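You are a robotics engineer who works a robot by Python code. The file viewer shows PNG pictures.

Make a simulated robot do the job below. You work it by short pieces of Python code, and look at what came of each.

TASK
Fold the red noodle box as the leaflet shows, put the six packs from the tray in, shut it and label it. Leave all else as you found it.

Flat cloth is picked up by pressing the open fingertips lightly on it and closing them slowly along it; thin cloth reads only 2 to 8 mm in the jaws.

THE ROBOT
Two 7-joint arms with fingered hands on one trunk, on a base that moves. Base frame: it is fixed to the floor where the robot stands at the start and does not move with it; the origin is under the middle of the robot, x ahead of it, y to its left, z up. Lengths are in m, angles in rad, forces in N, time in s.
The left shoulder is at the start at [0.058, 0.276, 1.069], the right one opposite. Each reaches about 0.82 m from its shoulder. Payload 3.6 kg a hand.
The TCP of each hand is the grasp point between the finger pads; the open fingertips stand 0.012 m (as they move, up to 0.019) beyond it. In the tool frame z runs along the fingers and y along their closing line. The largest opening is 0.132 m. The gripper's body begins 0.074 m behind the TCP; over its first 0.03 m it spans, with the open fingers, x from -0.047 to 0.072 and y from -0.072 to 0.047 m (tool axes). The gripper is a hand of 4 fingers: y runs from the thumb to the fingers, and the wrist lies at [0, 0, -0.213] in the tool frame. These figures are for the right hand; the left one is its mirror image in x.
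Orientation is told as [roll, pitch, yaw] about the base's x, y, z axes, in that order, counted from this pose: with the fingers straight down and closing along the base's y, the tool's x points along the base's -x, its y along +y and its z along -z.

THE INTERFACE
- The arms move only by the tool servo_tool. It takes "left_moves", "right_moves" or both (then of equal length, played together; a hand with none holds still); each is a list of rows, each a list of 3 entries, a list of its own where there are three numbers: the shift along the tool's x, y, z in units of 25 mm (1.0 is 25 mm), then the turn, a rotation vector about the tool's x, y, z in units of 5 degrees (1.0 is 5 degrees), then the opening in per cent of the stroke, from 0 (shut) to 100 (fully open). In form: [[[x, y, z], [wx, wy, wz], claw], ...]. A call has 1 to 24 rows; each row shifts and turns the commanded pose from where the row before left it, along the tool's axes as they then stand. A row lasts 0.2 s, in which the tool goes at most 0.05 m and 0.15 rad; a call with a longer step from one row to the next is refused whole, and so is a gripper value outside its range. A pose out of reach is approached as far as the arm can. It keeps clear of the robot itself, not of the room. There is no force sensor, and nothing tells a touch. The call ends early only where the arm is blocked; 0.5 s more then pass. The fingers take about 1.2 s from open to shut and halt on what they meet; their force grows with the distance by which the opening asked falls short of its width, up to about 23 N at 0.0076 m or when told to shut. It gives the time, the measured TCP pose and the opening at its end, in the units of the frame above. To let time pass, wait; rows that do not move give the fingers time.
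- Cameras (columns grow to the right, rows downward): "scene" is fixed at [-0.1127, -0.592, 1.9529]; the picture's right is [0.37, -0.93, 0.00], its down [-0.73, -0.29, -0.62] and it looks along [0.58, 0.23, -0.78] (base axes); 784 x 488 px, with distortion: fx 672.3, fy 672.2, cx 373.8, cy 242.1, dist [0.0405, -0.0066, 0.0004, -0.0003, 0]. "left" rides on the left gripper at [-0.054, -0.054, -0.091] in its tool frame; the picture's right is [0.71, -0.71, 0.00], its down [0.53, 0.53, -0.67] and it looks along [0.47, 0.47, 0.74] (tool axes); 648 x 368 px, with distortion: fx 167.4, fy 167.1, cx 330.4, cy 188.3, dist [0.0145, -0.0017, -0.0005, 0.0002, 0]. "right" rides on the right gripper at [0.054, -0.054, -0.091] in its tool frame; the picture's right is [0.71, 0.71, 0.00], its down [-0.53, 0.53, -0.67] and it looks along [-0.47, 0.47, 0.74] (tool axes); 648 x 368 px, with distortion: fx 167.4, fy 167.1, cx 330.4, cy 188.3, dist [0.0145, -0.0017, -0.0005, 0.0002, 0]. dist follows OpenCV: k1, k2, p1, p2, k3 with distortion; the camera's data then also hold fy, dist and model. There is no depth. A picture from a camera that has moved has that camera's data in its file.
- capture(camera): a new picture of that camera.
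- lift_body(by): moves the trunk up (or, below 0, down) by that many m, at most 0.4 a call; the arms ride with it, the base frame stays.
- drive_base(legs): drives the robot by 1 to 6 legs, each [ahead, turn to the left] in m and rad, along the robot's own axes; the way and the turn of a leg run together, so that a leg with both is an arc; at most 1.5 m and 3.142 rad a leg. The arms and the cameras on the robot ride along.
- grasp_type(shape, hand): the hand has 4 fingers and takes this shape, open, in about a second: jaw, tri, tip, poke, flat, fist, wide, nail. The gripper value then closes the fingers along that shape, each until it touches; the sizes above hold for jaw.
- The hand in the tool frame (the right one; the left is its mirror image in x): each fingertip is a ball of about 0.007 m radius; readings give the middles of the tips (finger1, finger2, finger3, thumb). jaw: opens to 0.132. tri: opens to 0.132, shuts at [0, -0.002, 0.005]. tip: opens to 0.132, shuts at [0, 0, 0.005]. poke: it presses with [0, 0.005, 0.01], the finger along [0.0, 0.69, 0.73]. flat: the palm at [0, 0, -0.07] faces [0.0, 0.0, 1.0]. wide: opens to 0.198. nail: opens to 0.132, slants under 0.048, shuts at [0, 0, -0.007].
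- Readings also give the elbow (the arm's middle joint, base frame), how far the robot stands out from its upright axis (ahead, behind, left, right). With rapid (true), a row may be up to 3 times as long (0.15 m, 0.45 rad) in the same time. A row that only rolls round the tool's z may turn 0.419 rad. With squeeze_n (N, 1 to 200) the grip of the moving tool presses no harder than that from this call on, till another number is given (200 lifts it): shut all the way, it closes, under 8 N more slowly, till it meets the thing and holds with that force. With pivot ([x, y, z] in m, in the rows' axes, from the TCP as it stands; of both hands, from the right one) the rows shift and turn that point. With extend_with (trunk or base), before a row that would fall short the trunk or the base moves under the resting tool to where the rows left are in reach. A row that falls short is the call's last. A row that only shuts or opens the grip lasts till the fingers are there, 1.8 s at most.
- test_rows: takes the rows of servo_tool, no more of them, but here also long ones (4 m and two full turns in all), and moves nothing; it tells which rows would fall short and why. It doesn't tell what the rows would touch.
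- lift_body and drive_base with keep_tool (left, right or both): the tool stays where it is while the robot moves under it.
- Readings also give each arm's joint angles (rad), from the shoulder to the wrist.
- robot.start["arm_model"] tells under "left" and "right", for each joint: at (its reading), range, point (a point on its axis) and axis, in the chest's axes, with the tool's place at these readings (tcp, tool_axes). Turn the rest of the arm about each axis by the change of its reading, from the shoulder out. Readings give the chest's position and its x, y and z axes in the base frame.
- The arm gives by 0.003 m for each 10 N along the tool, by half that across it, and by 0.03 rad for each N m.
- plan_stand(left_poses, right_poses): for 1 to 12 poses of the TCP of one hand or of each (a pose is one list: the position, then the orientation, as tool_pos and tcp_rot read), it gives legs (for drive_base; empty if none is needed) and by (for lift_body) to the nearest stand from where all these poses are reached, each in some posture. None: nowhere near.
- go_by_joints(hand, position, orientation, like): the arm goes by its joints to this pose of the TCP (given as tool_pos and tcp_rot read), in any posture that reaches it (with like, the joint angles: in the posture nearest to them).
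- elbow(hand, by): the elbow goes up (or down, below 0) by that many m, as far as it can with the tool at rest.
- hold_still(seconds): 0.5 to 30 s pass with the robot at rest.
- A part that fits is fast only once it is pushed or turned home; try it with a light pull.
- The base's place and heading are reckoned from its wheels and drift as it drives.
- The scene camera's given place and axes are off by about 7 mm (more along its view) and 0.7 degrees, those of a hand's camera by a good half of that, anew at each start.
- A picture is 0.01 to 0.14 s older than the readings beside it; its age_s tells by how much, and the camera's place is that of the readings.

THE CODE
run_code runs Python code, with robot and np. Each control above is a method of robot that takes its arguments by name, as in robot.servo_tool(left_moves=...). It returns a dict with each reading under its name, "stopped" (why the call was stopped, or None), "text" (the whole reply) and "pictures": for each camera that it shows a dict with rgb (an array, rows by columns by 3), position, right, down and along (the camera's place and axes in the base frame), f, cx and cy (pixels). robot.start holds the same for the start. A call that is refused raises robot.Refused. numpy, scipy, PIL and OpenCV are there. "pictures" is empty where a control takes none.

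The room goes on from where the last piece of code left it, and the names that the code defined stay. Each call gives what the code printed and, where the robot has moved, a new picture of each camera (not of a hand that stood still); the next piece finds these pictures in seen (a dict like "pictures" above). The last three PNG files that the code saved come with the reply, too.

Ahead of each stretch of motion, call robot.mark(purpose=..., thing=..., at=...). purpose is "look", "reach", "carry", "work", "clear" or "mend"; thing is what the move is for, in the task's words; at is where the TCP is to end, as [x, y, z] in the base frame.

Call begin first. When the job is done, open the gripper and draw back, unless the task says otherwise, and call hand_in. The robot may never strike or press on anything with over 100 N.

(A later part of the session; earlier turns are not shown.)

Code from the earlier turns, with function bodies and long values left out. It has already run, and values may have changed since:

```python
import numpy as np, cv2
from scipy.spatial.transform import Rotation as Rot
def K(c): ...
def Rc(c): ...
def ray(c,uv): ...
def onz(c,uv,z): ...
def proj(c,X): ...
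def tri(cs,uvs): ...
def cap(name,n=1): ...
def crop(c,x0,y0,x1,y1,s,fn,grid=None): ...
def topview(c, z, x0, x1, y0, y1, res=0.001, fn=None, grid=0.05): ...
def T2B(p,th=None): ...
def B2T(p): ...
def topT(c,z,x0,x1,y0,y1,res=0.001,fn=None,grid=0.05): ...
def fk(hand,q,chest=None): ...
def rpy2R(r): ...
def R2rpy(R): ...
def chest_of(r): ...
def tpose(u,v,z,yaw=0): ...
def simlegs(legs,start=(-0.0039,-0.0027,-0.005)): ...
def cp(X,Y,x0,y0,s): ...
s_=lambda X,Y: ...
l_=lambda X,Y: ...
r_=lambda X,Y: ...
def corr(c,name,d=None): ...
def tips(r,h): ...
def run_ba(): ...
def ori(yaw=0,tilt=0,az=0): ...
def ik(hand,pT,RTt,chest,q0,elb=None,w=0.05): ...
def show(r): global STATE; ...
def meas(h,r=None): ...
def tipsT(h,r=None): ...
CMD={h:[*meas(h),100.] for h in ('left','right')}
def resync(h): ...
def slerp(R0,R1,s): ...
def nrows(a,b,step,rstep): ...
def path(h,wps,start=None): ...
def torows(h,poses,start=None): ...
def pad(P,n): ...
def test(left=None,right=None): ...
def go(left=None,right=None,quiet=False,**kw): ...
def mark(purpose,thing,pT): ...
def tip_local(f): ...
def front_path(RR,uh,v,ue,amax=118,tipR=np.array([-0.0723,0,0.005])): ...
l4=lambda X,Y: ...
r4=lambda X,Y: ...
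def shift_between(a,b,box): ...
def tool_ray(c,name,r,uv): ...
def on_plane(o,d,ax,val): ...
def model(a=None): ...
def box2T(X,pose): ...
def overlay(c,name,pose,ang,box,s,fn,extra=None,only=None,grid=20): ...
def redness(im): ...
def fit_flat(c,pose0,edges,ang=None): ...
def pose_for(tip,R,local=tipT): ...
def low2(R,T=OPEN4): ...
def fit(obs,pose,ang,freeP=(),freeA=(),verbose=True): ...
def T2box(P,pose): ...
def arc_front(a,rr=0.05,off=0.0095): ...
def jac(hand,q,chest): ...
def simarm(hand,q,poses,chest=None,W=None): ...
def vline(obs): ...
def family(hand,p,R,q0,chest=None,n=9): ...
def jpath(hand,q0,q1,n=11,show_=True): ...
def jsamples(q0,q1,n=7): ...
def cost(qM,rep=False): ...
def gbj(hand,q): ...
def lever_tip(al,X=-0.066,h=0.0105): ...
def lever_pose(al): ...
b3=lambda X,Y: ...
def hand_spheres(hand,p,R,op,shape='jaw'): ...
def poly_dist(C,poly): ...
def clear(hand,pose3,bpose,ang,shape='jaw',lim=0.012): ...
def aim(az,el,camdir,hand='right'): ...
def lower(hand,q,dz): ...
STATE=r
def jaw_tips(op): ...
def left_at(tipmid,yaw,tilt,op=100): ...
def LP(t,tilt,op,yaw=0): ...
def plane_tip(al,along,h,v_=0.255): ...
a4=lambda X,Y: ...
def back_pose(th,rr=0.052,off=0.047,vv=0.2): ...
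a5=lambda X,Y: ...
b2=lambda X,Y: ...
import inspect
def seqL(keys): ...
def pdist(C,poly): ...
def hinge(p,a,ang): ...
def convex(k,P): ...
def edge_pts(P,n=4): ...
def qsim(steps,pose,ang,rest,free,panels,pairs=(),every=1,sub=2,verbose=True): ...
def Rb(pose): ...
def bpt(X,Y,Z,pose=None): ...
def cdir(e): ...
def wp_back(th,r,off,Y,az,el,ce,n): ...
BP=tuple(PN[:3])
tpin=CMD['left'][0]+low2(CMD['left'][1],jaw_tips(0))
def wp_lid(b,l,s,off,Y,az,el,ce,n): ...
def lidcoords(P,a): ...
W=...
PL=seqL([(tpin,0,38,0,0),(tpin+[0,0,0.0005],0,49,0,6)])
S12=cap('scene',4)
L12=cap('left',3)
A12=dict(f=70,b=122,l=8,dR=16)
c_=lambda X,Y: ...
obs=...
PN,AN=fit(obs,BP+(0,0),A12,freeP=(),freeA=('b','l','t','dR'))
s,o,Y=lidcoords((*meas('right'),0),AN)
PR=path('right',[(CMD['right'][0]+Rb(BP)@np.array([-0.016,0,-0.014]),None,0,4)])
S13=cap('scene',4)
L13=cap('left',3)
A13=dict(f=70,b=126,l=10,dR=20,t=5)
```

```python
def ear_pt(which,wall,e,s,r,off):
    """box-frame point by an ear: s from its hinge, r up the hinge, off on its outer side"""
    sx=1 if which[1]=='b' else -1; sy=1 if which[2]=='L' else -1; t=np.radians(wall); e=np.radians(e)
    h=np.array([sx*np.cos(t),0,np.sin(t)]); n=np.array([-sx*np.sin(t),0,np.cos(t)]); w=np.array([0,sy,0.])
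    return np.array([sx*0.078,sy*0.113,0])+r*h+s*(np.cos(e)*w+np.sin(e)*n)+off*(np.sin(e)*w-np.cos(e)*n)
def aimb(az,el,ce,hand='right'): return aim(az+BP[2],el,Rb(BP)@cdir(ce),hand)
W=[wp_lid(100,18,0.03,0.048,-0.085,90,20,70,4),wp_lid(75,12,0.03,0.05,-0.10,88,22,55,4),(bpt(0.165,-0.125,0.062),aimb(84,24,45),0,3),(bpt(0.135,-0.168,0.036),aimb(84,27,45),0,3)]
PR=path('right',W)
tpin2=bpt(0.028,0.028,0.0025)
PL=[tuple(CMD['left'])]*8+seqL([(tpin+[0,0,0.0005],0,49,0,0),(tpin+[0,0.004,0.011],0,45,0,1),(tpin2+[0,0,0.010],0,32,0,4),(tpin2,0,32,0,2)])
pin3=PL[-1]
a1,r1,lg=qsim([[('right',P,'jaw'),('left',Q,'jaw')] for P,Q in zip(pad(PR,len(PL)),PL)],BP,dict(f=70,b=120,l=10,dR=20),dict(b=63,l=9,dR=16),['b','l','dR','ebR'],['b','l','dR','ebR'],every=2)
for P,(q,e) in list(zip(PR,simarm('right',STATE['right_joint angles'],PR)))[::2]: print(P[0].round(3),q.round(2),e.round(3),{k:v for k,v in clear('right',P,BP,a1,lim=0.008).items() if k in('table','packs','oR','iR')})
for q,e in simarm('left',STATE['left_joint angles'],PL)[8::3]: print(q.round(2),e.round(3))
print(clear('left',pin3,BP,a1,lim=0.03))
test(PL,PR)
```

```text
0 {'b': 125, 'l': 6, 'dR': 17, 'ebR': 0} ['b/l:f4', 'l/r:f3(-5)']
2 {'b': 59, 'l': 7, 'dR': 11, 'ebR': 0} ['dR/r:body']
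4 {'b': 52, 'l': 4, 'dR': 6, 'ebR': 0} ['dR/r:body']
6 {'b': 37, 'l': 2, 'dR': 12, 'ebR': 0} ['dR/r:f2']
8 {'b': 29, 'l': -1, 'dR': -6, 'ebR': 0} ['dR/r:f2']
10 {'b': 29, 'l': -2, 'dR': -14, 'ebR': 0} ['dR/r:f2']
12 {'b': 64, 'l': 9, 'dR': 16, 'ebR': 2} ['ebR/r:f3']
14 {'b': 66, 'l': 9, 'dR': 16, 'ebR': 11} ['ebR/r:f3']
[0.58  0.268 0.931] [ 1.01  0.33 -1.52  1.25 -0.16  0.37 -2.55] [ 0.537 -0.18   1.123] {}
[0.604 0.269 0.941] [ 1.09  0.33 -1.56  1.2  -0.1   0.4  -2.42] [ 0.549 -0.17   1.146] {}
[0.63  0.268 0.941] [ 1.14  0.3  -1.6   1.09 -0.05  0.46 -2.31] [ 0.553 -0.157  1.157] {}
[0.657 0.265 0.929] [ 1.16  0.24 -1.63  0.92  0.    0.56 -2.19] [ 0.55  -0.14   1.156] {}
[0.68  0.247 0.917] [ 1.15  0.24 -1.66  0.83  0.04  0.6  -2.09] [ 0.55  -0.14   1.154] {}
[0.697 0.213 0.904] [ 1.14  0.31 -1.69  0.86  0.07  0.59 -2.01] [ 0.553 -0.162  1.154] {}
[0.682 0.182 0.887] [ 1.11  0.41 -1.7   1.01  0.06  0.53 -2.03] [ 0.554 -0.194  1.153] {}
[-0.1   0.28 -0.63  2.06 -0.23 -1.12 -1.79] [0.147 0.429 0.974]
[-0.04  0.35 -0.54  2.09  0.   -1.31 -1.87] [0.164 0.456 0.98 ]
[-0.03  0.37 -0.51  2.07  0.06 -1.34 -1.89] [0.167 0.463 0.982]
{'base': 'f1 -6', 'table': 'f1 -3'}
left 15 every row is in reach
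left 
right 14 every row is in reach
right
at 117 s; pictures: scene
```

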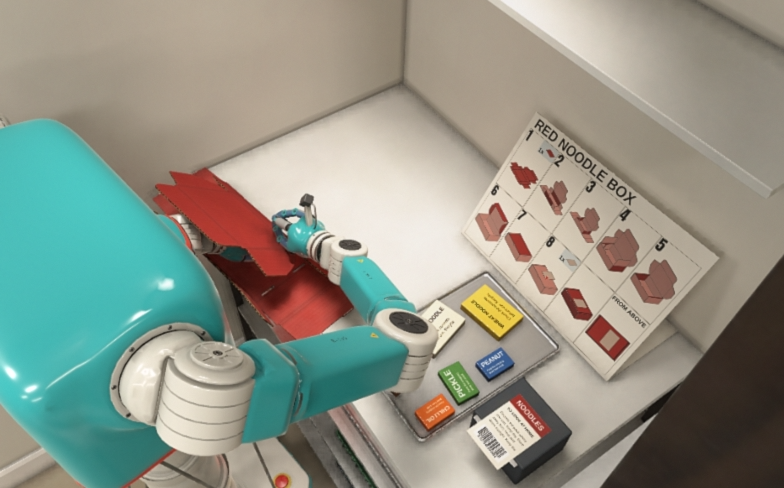

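```python
src=inspect.getsource(qsim).replace("x=least_squares(res,x,x_scale=1.0,max_nfev=12,diff_step=None).x","x=least_squares(res,x,bounds=(x-3,x+3),max_nfev=15).x").replace("for rep in range(2):","for rep in range(4):")
exec(src)
W=[wp_lid(100,18,0.03,0.048,-0.085,90,20,70,4),wp_lid(75,12,0.03,0.05,-0.10,88,22,55,4),(bpt(0.168,-0.125,0.062),aimb(84,24,45),0,3),(bpt(0.148,-0.168,0.040),aimb(84,27,45),0,3)]
PR=path('right',W)
PL=[tuple(CMD['left'])]*9+seqL([(tpin+[0,0,0.0005],0,49,0,0),(tpin+[0,0.004,0.011],2,45,0,1),(tpin2+[0,0,0.010],10,33,0,4),(tpin2,10,33,0,2)])
mark('reach','right back ear of the red noodle box',PR[-1][0])
r=go(PL,PR)
S14=cap('scene',4); R14=cap('right',3)
A14=dict(f=70,b=62,l=10,dR=16)
overlay(S14,'scene',BP,A14,(140,70,400,350),5,'b.png')
overlay(R14,'right',BP,A14,(0,0,648,368),2,'r.png')
```

```text
left p [0.5364 0.3412 0.8556] z [ 0.54  0.1  -0.83] y [-0.46 -0.8  -0.39] open 0.0 elb [0.161 0.43  0.972] q [-0.07  0.26 -0.5   2.08 -0.11 -1.4  -1.78]
right p [0.6884 0.1672 0.8856] z [-0.05  0.89 -0.45] y [ 0.   -0.45 -0.89] open 0.0 elb [ 0.558 -0.205  1.155] q [ 1.1   0.45 -1.7   1.04  0.04  0.52 -2.02]
chest [0.193 0.08  1.278] t 120.1
left joints allow a turn about the tool's z of [3.491, -1.047]
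right joints allow a turn about the tool's z of [5.585, -1.396]
 err left [-1.5 -0.2  3.9] [ 0.  -0.4  0.1]
 err right [ 0.9 -0.7  3.3] [ 0.1 -0.5 -0.4]
at 120 s; pictures: scene, right, left, b.png, r.png
```

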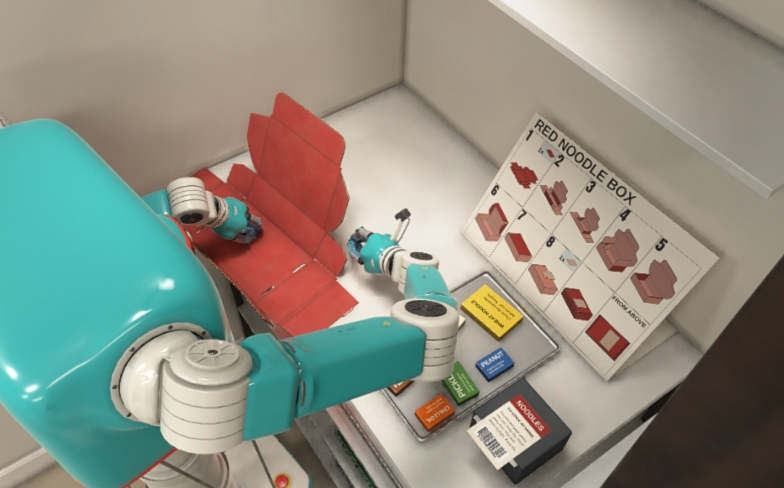

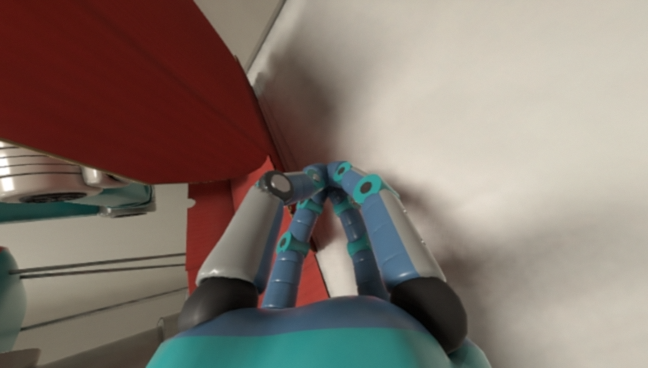

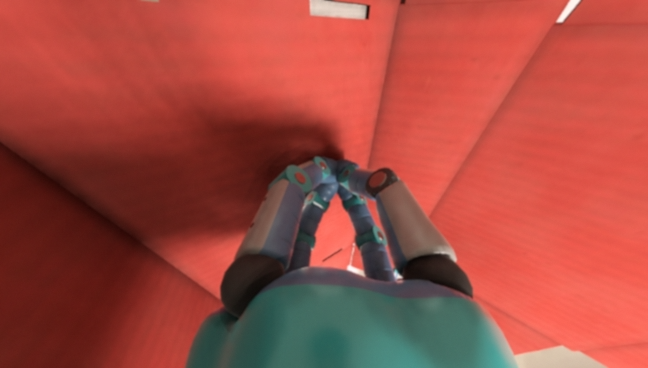

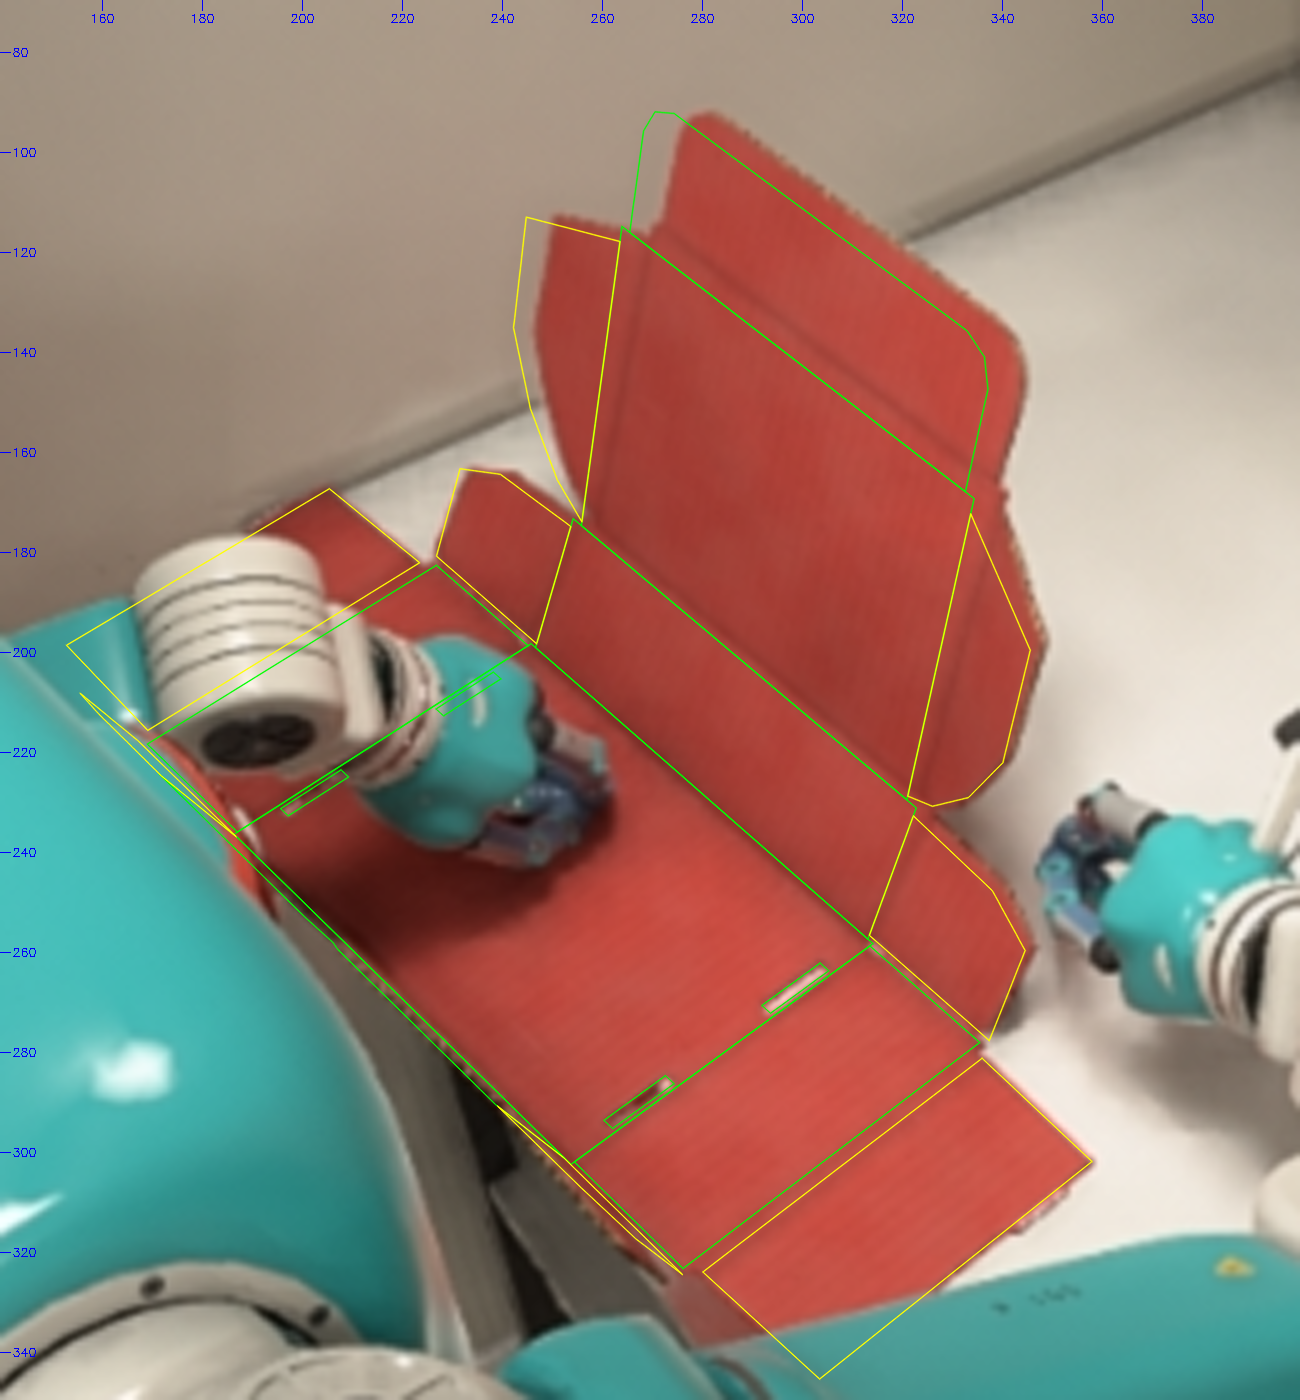

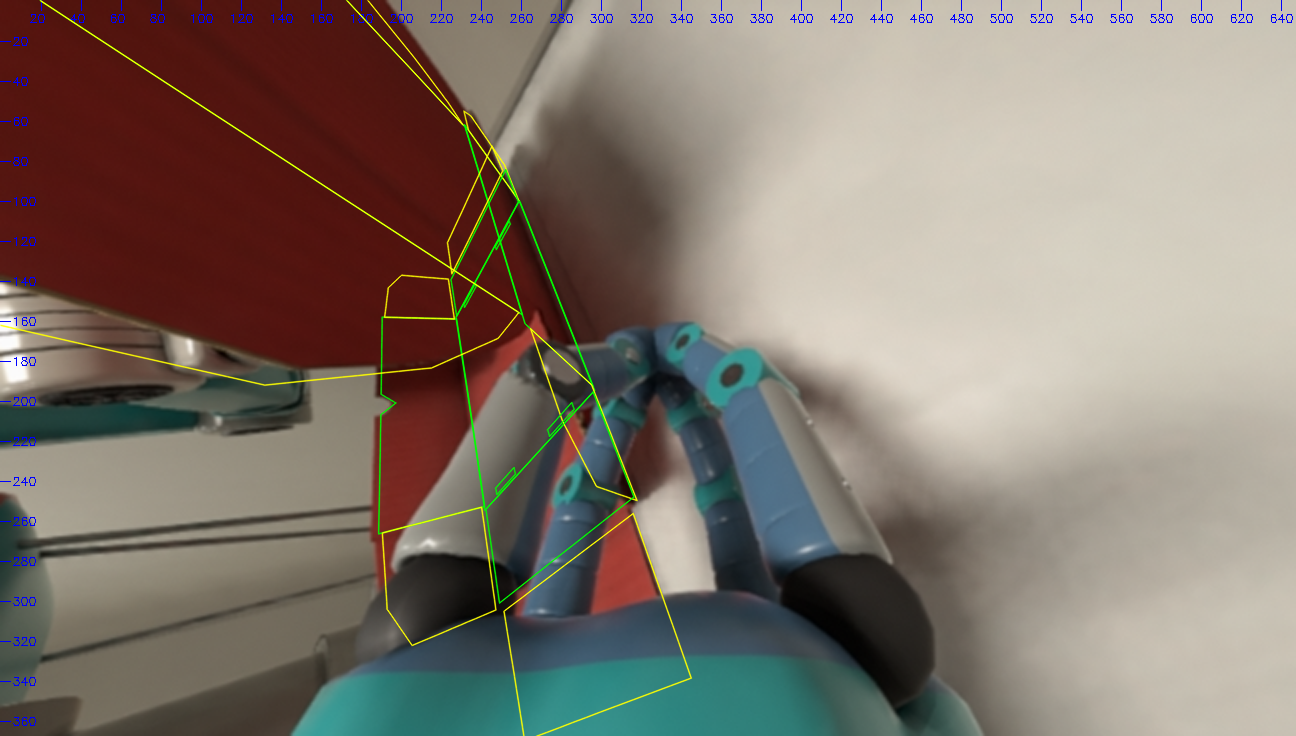

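```python
CMD['right'][0]=CMD['right'][0]+np.array([0,0,0.0025])
pin3=(*meas('left'),0); pin3=(pin3[0]+[0,0,0.001],pin3[1],0)
def wp_ear(which,wall,e,s,r,off,az,el,ce,n,hand='right'):
    R=aimb(az,el,ce,hand); return (bpt(*ear_pt(which,wall,e,s,r,off))-R[:,2]*0.005,R,0,n)
W=[(bpt(0.128,-0.170,0.032),aimb(86,23,68),0,3),
 wp_ear('ebR',59,25,0.056,0.040,0.013,86,23,68,3),wp_ear('ebR',60,55,0.054,0.036,0.012,84,23,66,3),wp_ear('ebR',59,85,0.052,0.033,0.011,78,23,64,3),
 wp_ear('ebR',57,115,0.052,0.031,0.011,70,23,62,3),wp_ear('ebR',54,142,0.052,0.030,0.011,62,23,60,3)]
PRa=path('right',W)
A0=dict(f=67,b=55,l=13,dR=12); R0=dict(f=67,b=55,l=13,dR=12)
print([clear('right',P,BP,A0,lim=0.01) for P in PRa[:4]])
a1,r1,lg=qsim([[('right',P,'jaw'),('left',pin3,'jaw')] for P in PRa],BP,A0,R0,['b','ebR'],['b','l','dR','ebR'])
for P,(q,e) in list(zip(PRa,simarm('right',STATE['right_joint angles'],PRa)))[::2]: print(T2box(P[0],BP).round(3),q.round(2),e.round(3),{k:v for k,v in clear('right',P,BP,a1,lim=0.008).items() if k in('table','packs','oR','iR','efR')})
```

```text
[{'ebR': 'f3 -4'}, {'ebR': 'f3 -7', 'table': 'f2 7'}, {'ebR': 'f3 -7', 'table': 'f2 4'}, {'ebR': 'f3 -8', 'table': 'f2 7'}]
0 {'b': 57, 'ebR': 9} ['ebR/r:f3']
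1 {'b': 56, 'ebR': 8} ['ebR/r:f3']
2 {'b': 56, 'ebR': 7} ['ebR/r:f3']
3 {'b': 57, 'ebR': 15} ['ebR/r:f3']
4 {'b': 61, 'ebR': 23} ['ebR/r:f4']
5 {'b': 61, 'ebR': 33} ['ebR/r:f4']
6 {'b': 61, 'ebR': 42} ['ebR/r:f4']
7 {'b': 61, 'ebR': 50} ['ebR/r:f4']
8 {'b': 60, 'ebR': 58} ['ebR/r:f4']
9 {'b': 58, 'ebR': 67} ['ebR/r:f4']
10 {'b': 57, 'ebR': 77} ['ebR/r:f4']
11 {'b': 56, 'ebR': 86} ['ebR/r:f4']
12 {'b': 54, 'ebR': 95} ['ebR/r:f4']
13 {'b': 53, 'ebR': 104} ['ebR/r:f4']
14 {'b': 52, 'ebR': 112} ['ebR/r:f4']
15 {'b': 51, 'ebR': 120} ['ebR/r:f4']
16 {'b': 49, 'ebR': 129} ['ebR/r:f1']
17 {'b': 49, 'ebR': 138} ['ebR/r:f2']
[ 0.141 -0.169  0.039] [ 1.07  0.44 -1.66  1.02 -0.01  0.56 -2.15] [ 0.55  -0.207  1.146] {}
[ 0.128 -0.17   0.032] [ 0.99  0.44 -1.57  1.   -0.1   0.61 -2.43] [ 0.539 -0.214  1.127] {'table': 'f2 4'}
[ 0.101 -0.173  0.039] [ 0.97  0.52 -1.57  1.2  -0.11  0.5  -2.44] [ 0.538 -0.241  1.131] {}
[ 0.08  -0.169  0.046] [ 0.96  0.57 -1.58  1.34 -0.1   0.4  -2.43] [ 0.536 -0.256  1.134] {}
[ 0.063 -0.158  0.052] [ 0.95  0.59 -1.58  1.44 -0.09  0.29 -2.42] [ 0.534 -0.263  1.133] {}
[ 0.055 -0.141  0.055] [ 0.92  0.57 -1.55  1.52 -0.08  0.14 -2.42] [ 0.529 -0.261  1.124] {}
[ 0.05  -0.124  0.056] [ 0.87  0.54 -1.51  1.57 -0.08 -0.   -2.42] [ 0.521 -0.256  1.109] {}
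[ 0.05  -0.105  0.056] [ 0.82  0.48 -1.46  1.59 -0.09 -0.15 -2.43] [ 0.509 -0.245  1.091] {}
[ 0.057 -0.09   0.052] [ 0.76  0.41 -1.4   1.57 -0.13 -0.25 -2.44] [ 0.495 -0.231  1.072] {}
at 120 s; pictures: none, as the robot has not moved
```

```python
W=[(bpt(0.128,-0.170,0.033),aimb(86,23,66),0,3),
 wp_ear('ebR',59,25,0.056,0.040,0.012,86,23,66,2),wp_ear('ebR',60,55,0.054,0.036,0.011,84,23,66,3),wp_ear('ebR',59,85,0.052,0.033,0.010,78,23,64,2),
 wp_ear('ebR',57,115,0.052,0.031,0.010,70,23,62,3),wp_ear('ebR',52,147,0.052,0.030,0.009,62,23,60,3)]
PRa=path('right',W)
mark('work','right back ear of the red noodle box',PRa[-1][0])
r=go(None,PRa)
S15=cap('scene',3); R15=cap('right',3)
A15=dict(f=67,b=50,l=13,dR=12,ebR=140)
overlay(S15,'scene',BP,A15,(200,140,400,340),5,'b.png')
overlay(R15,'right',BP,A15,(0,0,648,368),2,'r.png')
```

```text
left p [0.5365 0.3413 0.8556] z [ 0.54  0.1  -0.83] y [-0.46 -0.8  -0.39] open 0.0 elb [0.158 0.431 0.974] q [-0.07  0.26 -0.5   2.08 -0.11 -1.4  -1.78]
right p [0.5947 0.243  0.8883] z [ 0.29  0.87 -0.39] y [ 0.18 -0.45 -0.87] open 0.0 elb [ 0.491 -0.217  1.06 ] q [ 0.72  0.35 -1.35  1.51 -0.1  -0.28 -2.5 ]
chest [0.193 0.08  1.278] t 123.7
right joints allow a turn about the tool's z of [3.316, -2.269]
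 err right [ 3.   0.3 -1.7] [ 0.1  0.1 -0.2]
at 124 s; pictures: scene, right, b.png, r.png
```

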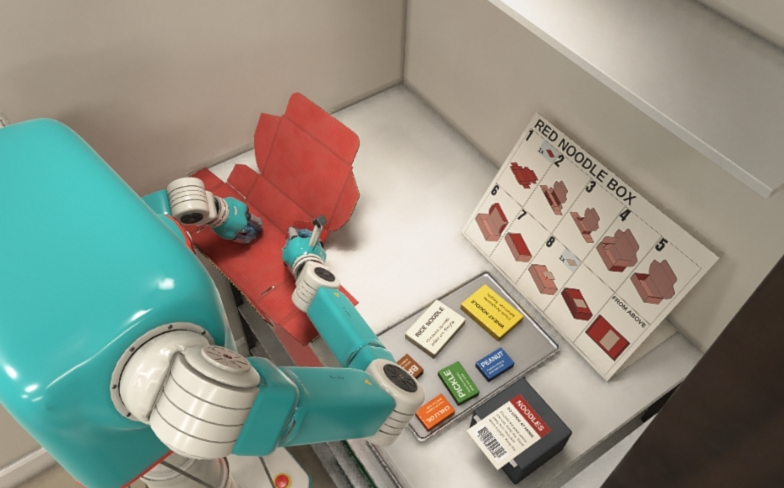

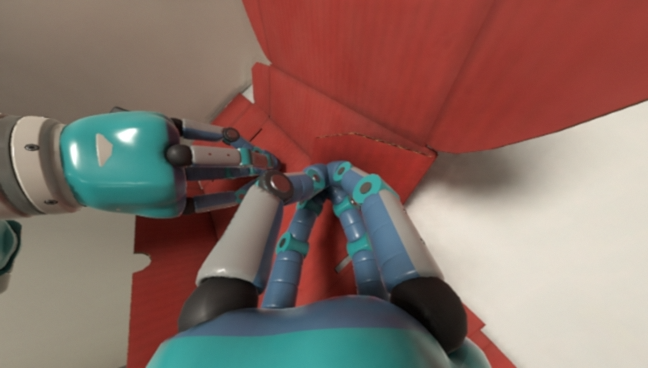

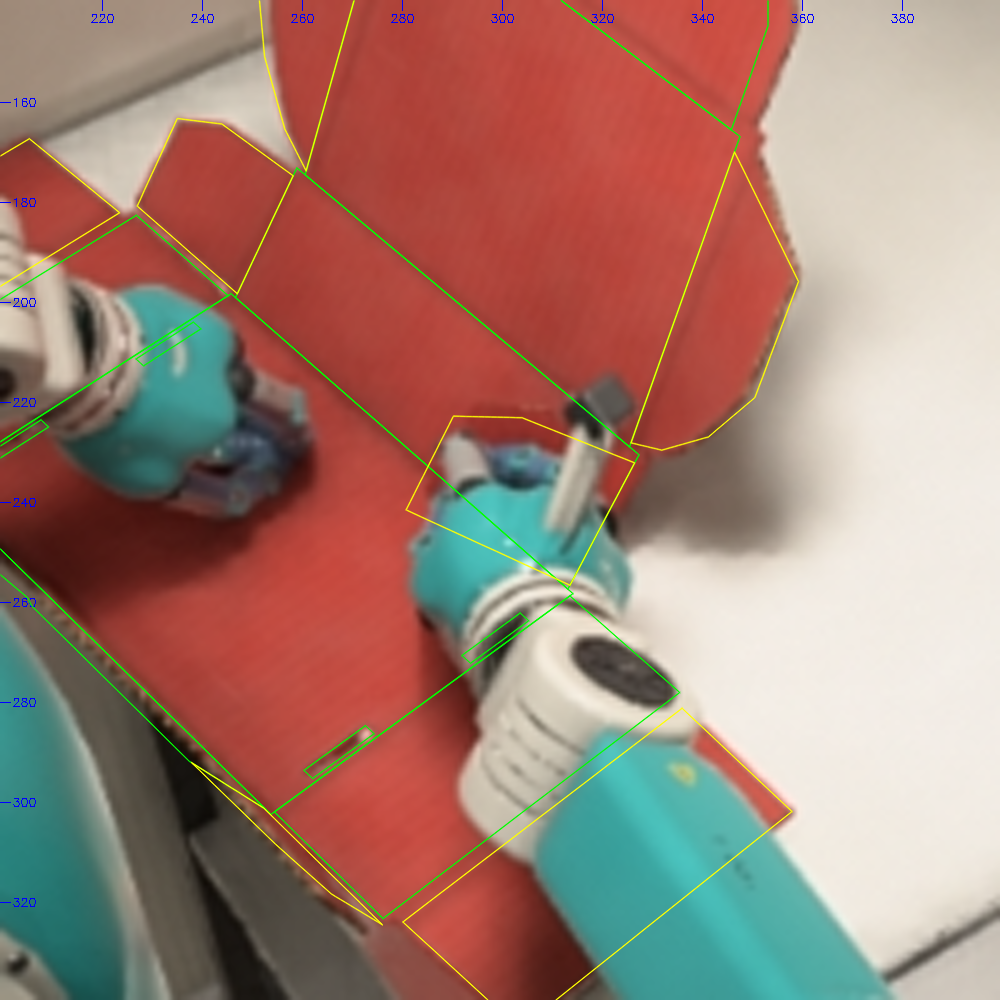

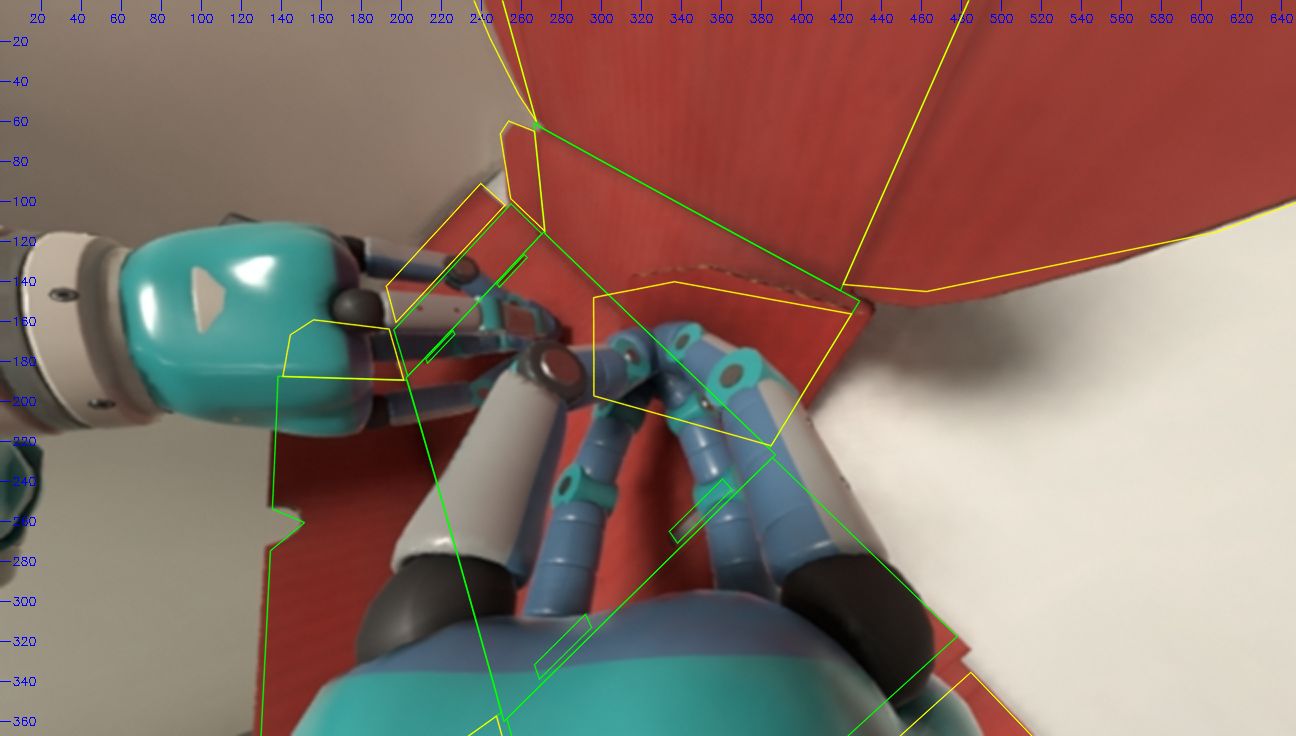

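```python
W=[(bpt(0.035,-0.125,0.056),aimb(68,23,60),0,2),(bpt(0.0,-0.175,0.058),aimb(80,23,60),0,3),(bpt(-0.07,-0.208,0.052),aimb(90,23,60),0,3),(bpt(-0.118,-0.205,0.036),aimb(93,23,60),0,2),(bpt(-0.122,-0.170,0.028),aimb(94,23,60),0,2)]
n0=sum(w[3] for w in W)
W+=[wp_ear('efR',69,25,0.056,0.034,0.012,95,23,60,3),wp_ear('efR',70,55,0.054,0.034,0.011,97,23,60,3),wp_ear('efR',69,85,0.052,0.033,0.010,102,23,60,2),
 wp_ear('efR',67,115,0.052,0.031,0.010,107,23,60,3),wp_ear('efR',62,147,0.052,0.030,0.009,113,23,60,3)]
PRb=path('right',W)
A0=dict(f=67,b=48,l=13,dR=12,ebR=145); R0=dict(f=67,b=55,l=13,dR=12,ebR=74)
a1,r1,lg=qsim([[('right',P,'jaw'),('left',pin3,'jaw')] for P in PRb],BP,A0,R0,['b','ebR','f','efR'],['b','dR','ebR','f','efR'])
for P,(q,e) in list(zip(PRb,simarm('right',STATE['right_joint angles'],PRb)))[::2]: print(T2box(P[0],BP).round(3),q.round(2),e.round(3),{k:v for k,v in clear('right',P,BP,a1,lim=0.008).items() if k in('table','packs','oR','iR','base')})
test(None,PRb)
```

```text
0 {'b': 55, 'ebR': 133, 'f': 67, 'efR': 0} []
1 {'b': 55, 'ebR': 93, 'f': 67, 'efR': 0} ['ebR/r:f4']
2 {'b': 55, 'ebR': 76, 'f': 67, 'efR': 0} ['ebR/r:f4']
3 {'b': 55, 'ebR': 74, 'f': 67, 'efR': 0} []
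4 {'b': 55, 'ebR': 74, 'f': 67, 'efR': 0} []
5 {'b': 55, 'ebR': 74, 'f': 67, 'efR': 0} []
6 {'b': 55, 'ebR': 74, 'f': 67, 'efR': 0} []
7 {'b': 55, 'ebR': 74, 'f': 67, 'efR': 0} []
8 {'b': 55, 'ebR': 74, 'f': 67, 'efR': 0} []
9 {'b': 55, 'ebR': 74, 'f': 67, 'efR': 0} []
10 {'b': 55, 'ebR': 74, 'f': 67, 'efR': 3} ['efR/r:f1']
11 {'b': 55, 'ebR': 74, 'f': 69, 'efR': 15} ['efR/r:f1']
12 {'b': 55, 'ebR': 74, 'f': 70, 'efR': 22} ['efR/r:f1']
13 {'b': 55, 'ebR': 74, 'f': 70, 'efR': 29} ['efR/r:f1']
14 {'b': 55, 'ebR': 74, 'f': 70, 'efR': 36} ['efR/r:f1']
15 {'b': 55, 'ebR': 74, 'f': 70, 'efR': 44} ['efR/r:f1']
16 {'b': 55, 'ebR': 74, 'f': 70, 'efR': 52} ['efR/r:f1']
17 {'b': 55, 'ebR': 74, 'f': 68, 'efR': 59} ['efR/r:f1']
18 {'b': 55, 'ebR': 74, 'f': 69, 'efR': 72} ['efR/r:f1']
19 {'b': 55, 'ebR': 74, 'f': 68, 'efR': 86} ['efR/r:f1']
20 {'b': 55, 'ebR': 74, 'f': 66, 'efR': 95} ['efR/r:f4']
21 {'b': 55, 'ebR': 74, 'f': 64, 'efR': 105} ['efR/r:f4']
22 {'b': 55, 'ebR': 74, 'f': 63, 'efR': 114} ['efR/r:f4']
23 {'b': 55, 'ebR': 74, 'f': 61, 'efR': 124} ['efR/r:f3']
24 {'b': 55, 'ebR': 74, 'f': 59, 'efR': 136} ['efR/r:f3']
25 {'b': 55, 'ebR': 74, 'f': 49, 'efR': 143} ['efR/r:f3']
[ 0.051 -0.102  0.052] [ 0.73  0.45 -1.39  1.61 -0.08 -0.25 -2.5 ] [ 0.49  -0.244  1.069] {}
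[ 0.023 -0.142  0.057] [ 0.76  0.6  -1.46  1.72 -0.04 -0.12 -2.5 ] [ 0.498 -0.286  1.093] {}
[-0.    -0.175  0.058] [ 0.82  0.72 -1.54  1.76 -0.02  0.05 -2.49] [ 0.507 -0.312  1.12 ] {}
[-0.047 -0.197  0.054] [ 0.81  0.79 -1.61  1.84 -0.05  0.12 -2.52] [ 0.501 -0.334  1.13 ] {}
[-0.094 -0.207  0.044] [ 0.77  0.82 -1.66  1.9  -0.09  0.15 -2.56] [ 0.491 -0.346  1.126] {}
[-0.12  -0.188  0.032] [ 0.74  0.76 -1.69  1.89 -0.11  0.11 -2.58] [ 0.487 -0.332  1.11 ] {}
[-0.107 -0.171  0.031] [ 0.79  0.7  -1.7   1.84 -0.09  0.12 -2.56] [ 0.499 -0.313  1.11 ] {}
[-0.078 -0.173  0.038] [ 0.86  0.7  -1.71  1.78 -0.07  0.2  -2.52] [ 0.514 -0.305  1.125] {'iR': 'f2 6'}
[-0.062 -0.163  0.044] [ 0.92  0.66 -1.72  1.72 -0.05  0.24 -2.48] [ 0.526 -0.288  1.134] {}
[-0.047 -0.145  0.049] [ 1.    0.6  -1.75  1.63 -0.04  0.31 -2.44] [ 0.54  -0.261  1.144] {}
[-0.041 -0.123  0.051] [ 1.06  0.51 -1.78  1.53 -0.04  0.39 -2.4 ] [ 0.55 -0.23  1.15] {}
[-0.041 -0.104  0.051] [ 1.1   0.44 -1.8   1.45 -0.04  0.45 -2.38] [ 0.553 -0.205  1.152] {}
[-0.053 -0.087  0.047] [ 1.12  0.37 -1.82  1.39 -0.05  0.5  -2.37] [ 0.553 -0.182  1.15 ] {}
right 26 every row is in reach
right
at 124 s; pictures: scene
```

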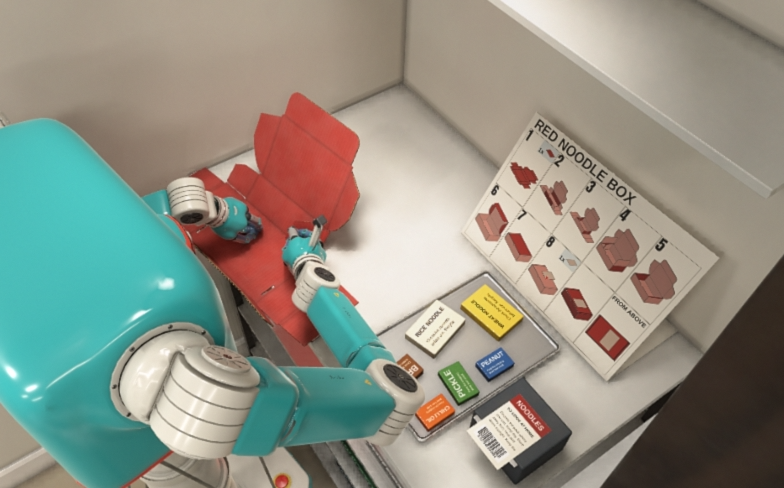

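```python
W1=[(bpt(0.035,-0.125,0.056),aimb(68,23,60),0,2),(bpt(0.0,-0.175,0.058),aimb(80,23,60),0,3),(bpt(-0.07,-0.21,0.052),aimb(90,23,60),0,3),(bpt(-0.128,-0.206,0.034),aimb(93,23,60),0,2),(bpt(-0.134,-0.172,0.024),aimb(94,23,60),0,2)]
PRb=path('right',W1)
mark('reach','right front ear of the red noodle box',PRb[-1][0])
r=go(None,PRb)
S16=cap('scene',3); R16=cap('right',3)
A16=dict(f=67,b=55,l=13,dR=12,ebR=74)
overlay(S16,'scene',BP,A16,(200,140,400,360),5,'b.png')
overlay(R16,'right',BP,A16,(0,0,648,368),2,'r.png')
```

```text
left p [0.5366 0.3412 0.8556] z [ 0.54  0.1  -0.83] y [-0.46 -0.8  -0.39] open 0.0 elb [0.158 0.431 0.974] q [-0.07  0.26 -0.5   2.08 -0.11 -1.39 -1.78]
right p [0.4102 0.1181 0.8648] z [-0.21  0.9  -0.39] y [ 0.3  -0.32 -0.9 ] open 0.0 elb [ 0.48  -0.322  1.09 ] q [ 0.7   0.7  -1.68  1.87 -0.23  0.07 -2.51]
chest [0.193 0.08  1.278] t 126.7
right joints allow a turn about the tool's z of [6.283, -1.571]
 err right [ 0.1  1.1 -1.5] [ 0.2 -0.2 -0.4]
at 127 s; pictures: scene, right, b.png, r.png
```

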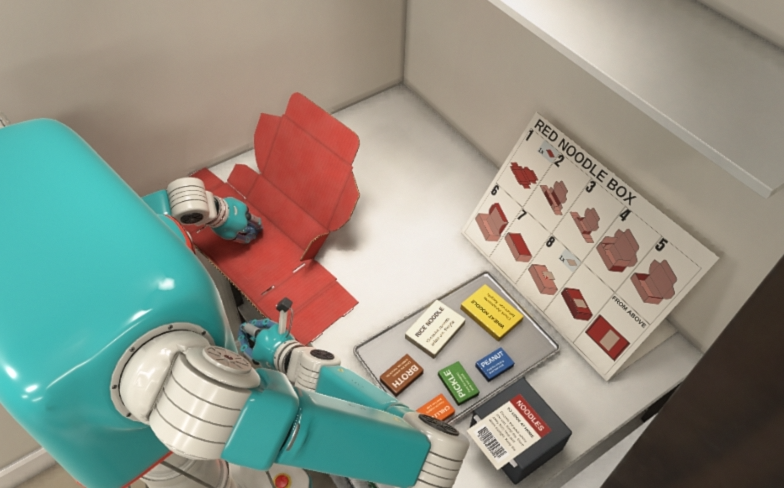

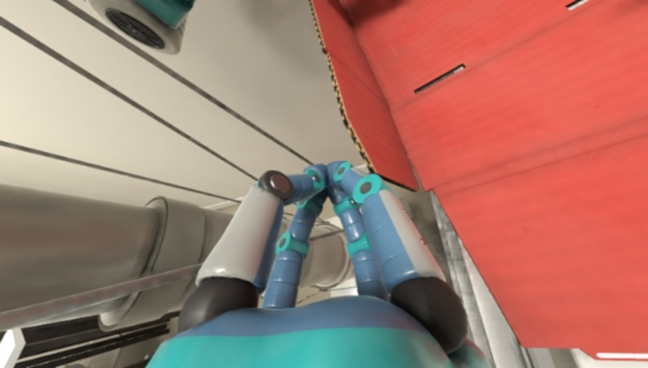

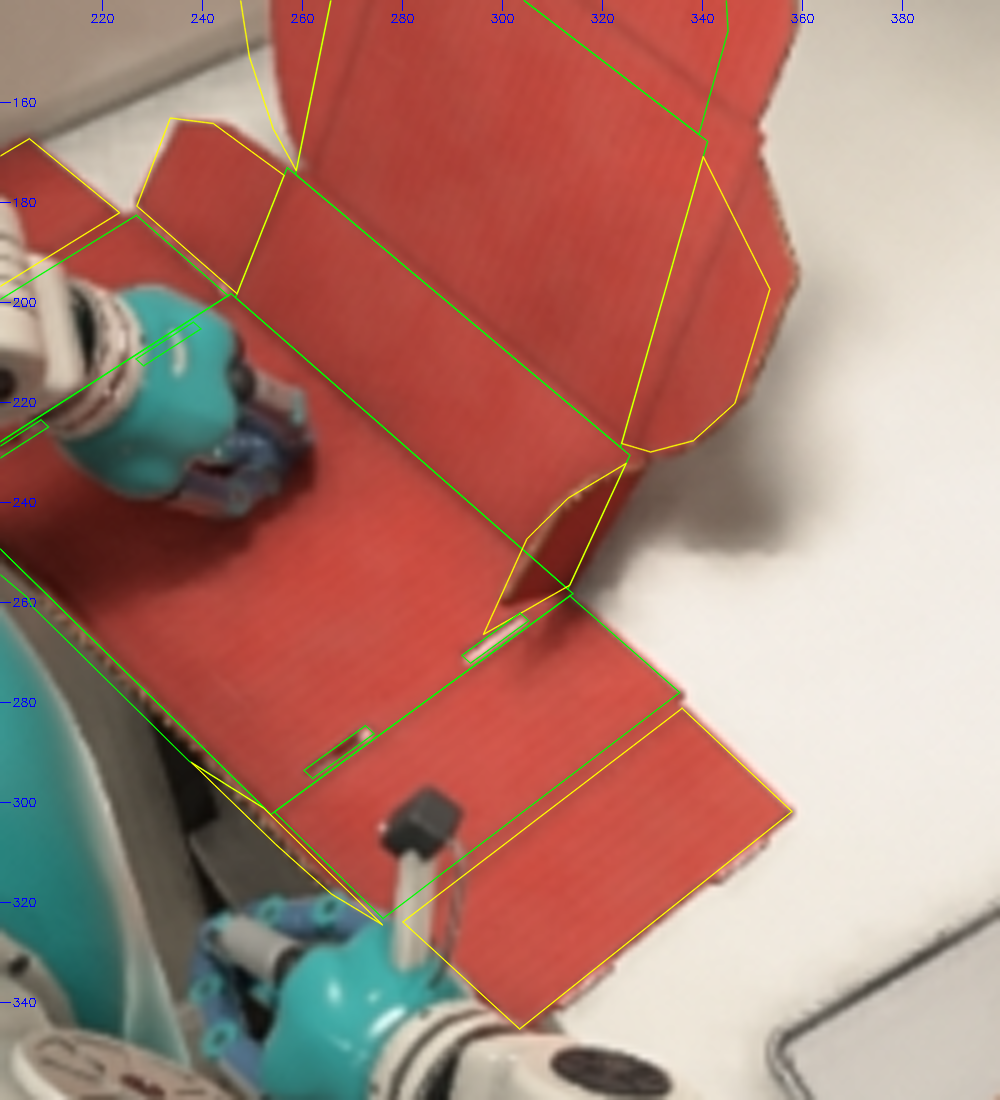

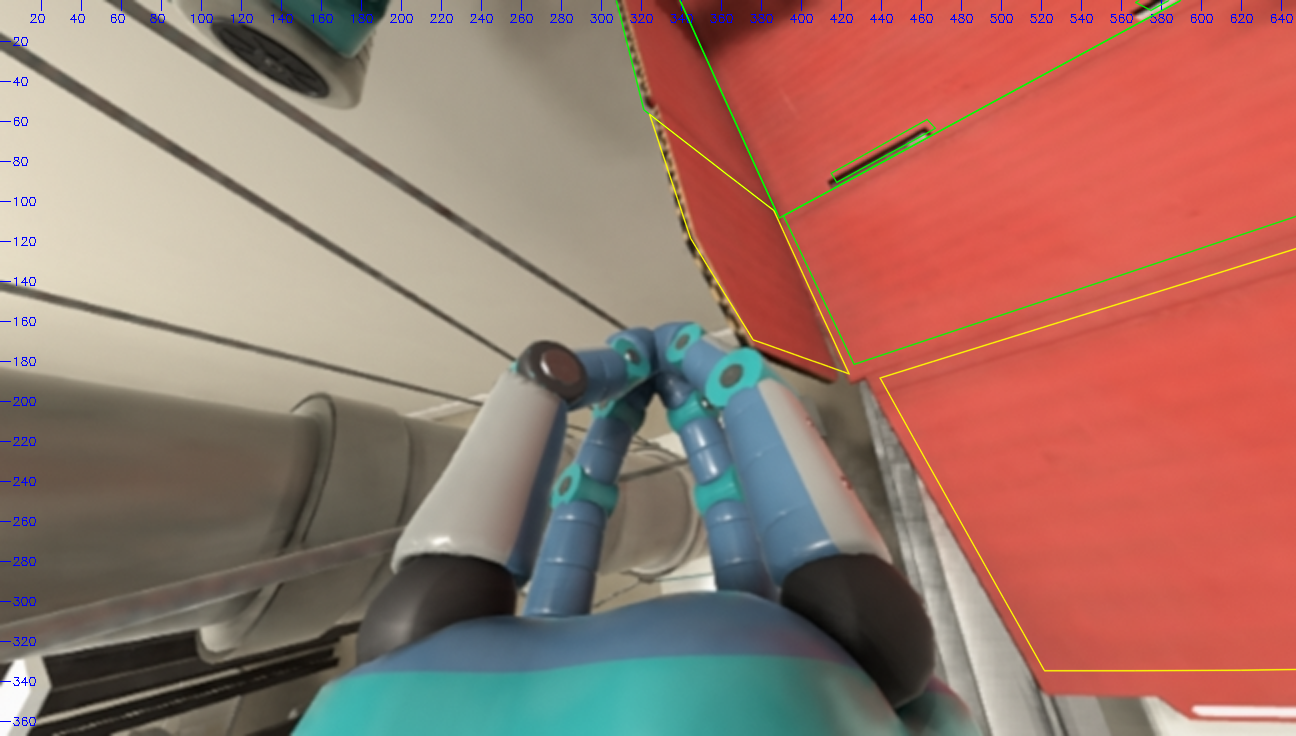

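```python
CMD['right'][0]=CMD['right'][0]+np.array([0.0005,0.0005,-0.0015])
W=[wp_ear('efR',68,25,0.056,0.034,0.012,95,23,60,3),wp_ear('efR',69,55,0.054,0.033,0.011,97,23,60,3),wp_ear('efR',69,85,0.052,0.030,0.010,102,23,60,2),
 wp_ear('efR',69,115,0.052,0.028,0.010,108,23,60,3),wp_ear('efR',68,141,0.052,0.027,0.009,115,23,60,3)]
PRb=path('right',W)
print([{k:v for k,v in clear('right',P,BP,dict(f=67,b=47,l=13,dR=12,ebR=77,efR=141),lim=0.006).items() if k not in('efR',)} for P in PRb])
mark('work','right front ear of the red noodle box',PRb[-1][0])
r=go(None,PRb)
S17=cap('scene',3); R17=cap('right',3)
A17=dict(f=67,b=47,l=13,dR=12,ebR=77,efR=140)
overlay(S17,'scene',BP,A17,(180,140,380,360),5,'b.png')
overlay(R17,'right',BP,A17,(0,0,648,368),2,'r.png')
```

```text
[{}, {}, {'iR': 'f2 6'}, {}, {}, {}, {}, {}, {}, {}, {}, {}, {}, {}]
left p [0.5368 0.3414 0.8555] z [ 0.54  0.1  -0.83] y [-0.46 -0.8  -0.39] open 0.0 elb [0.158 0.431 0.974] q [-0.07  0.26 -0.5   2.08 -0.11 -1.39 -1.78]
right p [0.48   0.2198 0.8846] z [-0.51  0.76 -0.4 ] y [ 0.4 -0.2 -0.9] open 0.0 elb [ 0.554 -0.167  1.151] q [ 1.14  0.32 -1.83  1.31 -0.08  0.58 -2.36]
chest [0.193 0.08  1.278] t 129.9
right joints allow a turn about the tool's z of [6.109, -1.222]
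 err right [1.4 0.4 0.4] [-0.2 -0.3 -0.5]
at 130 s; pictures: scene, right, b.png, r.png
```

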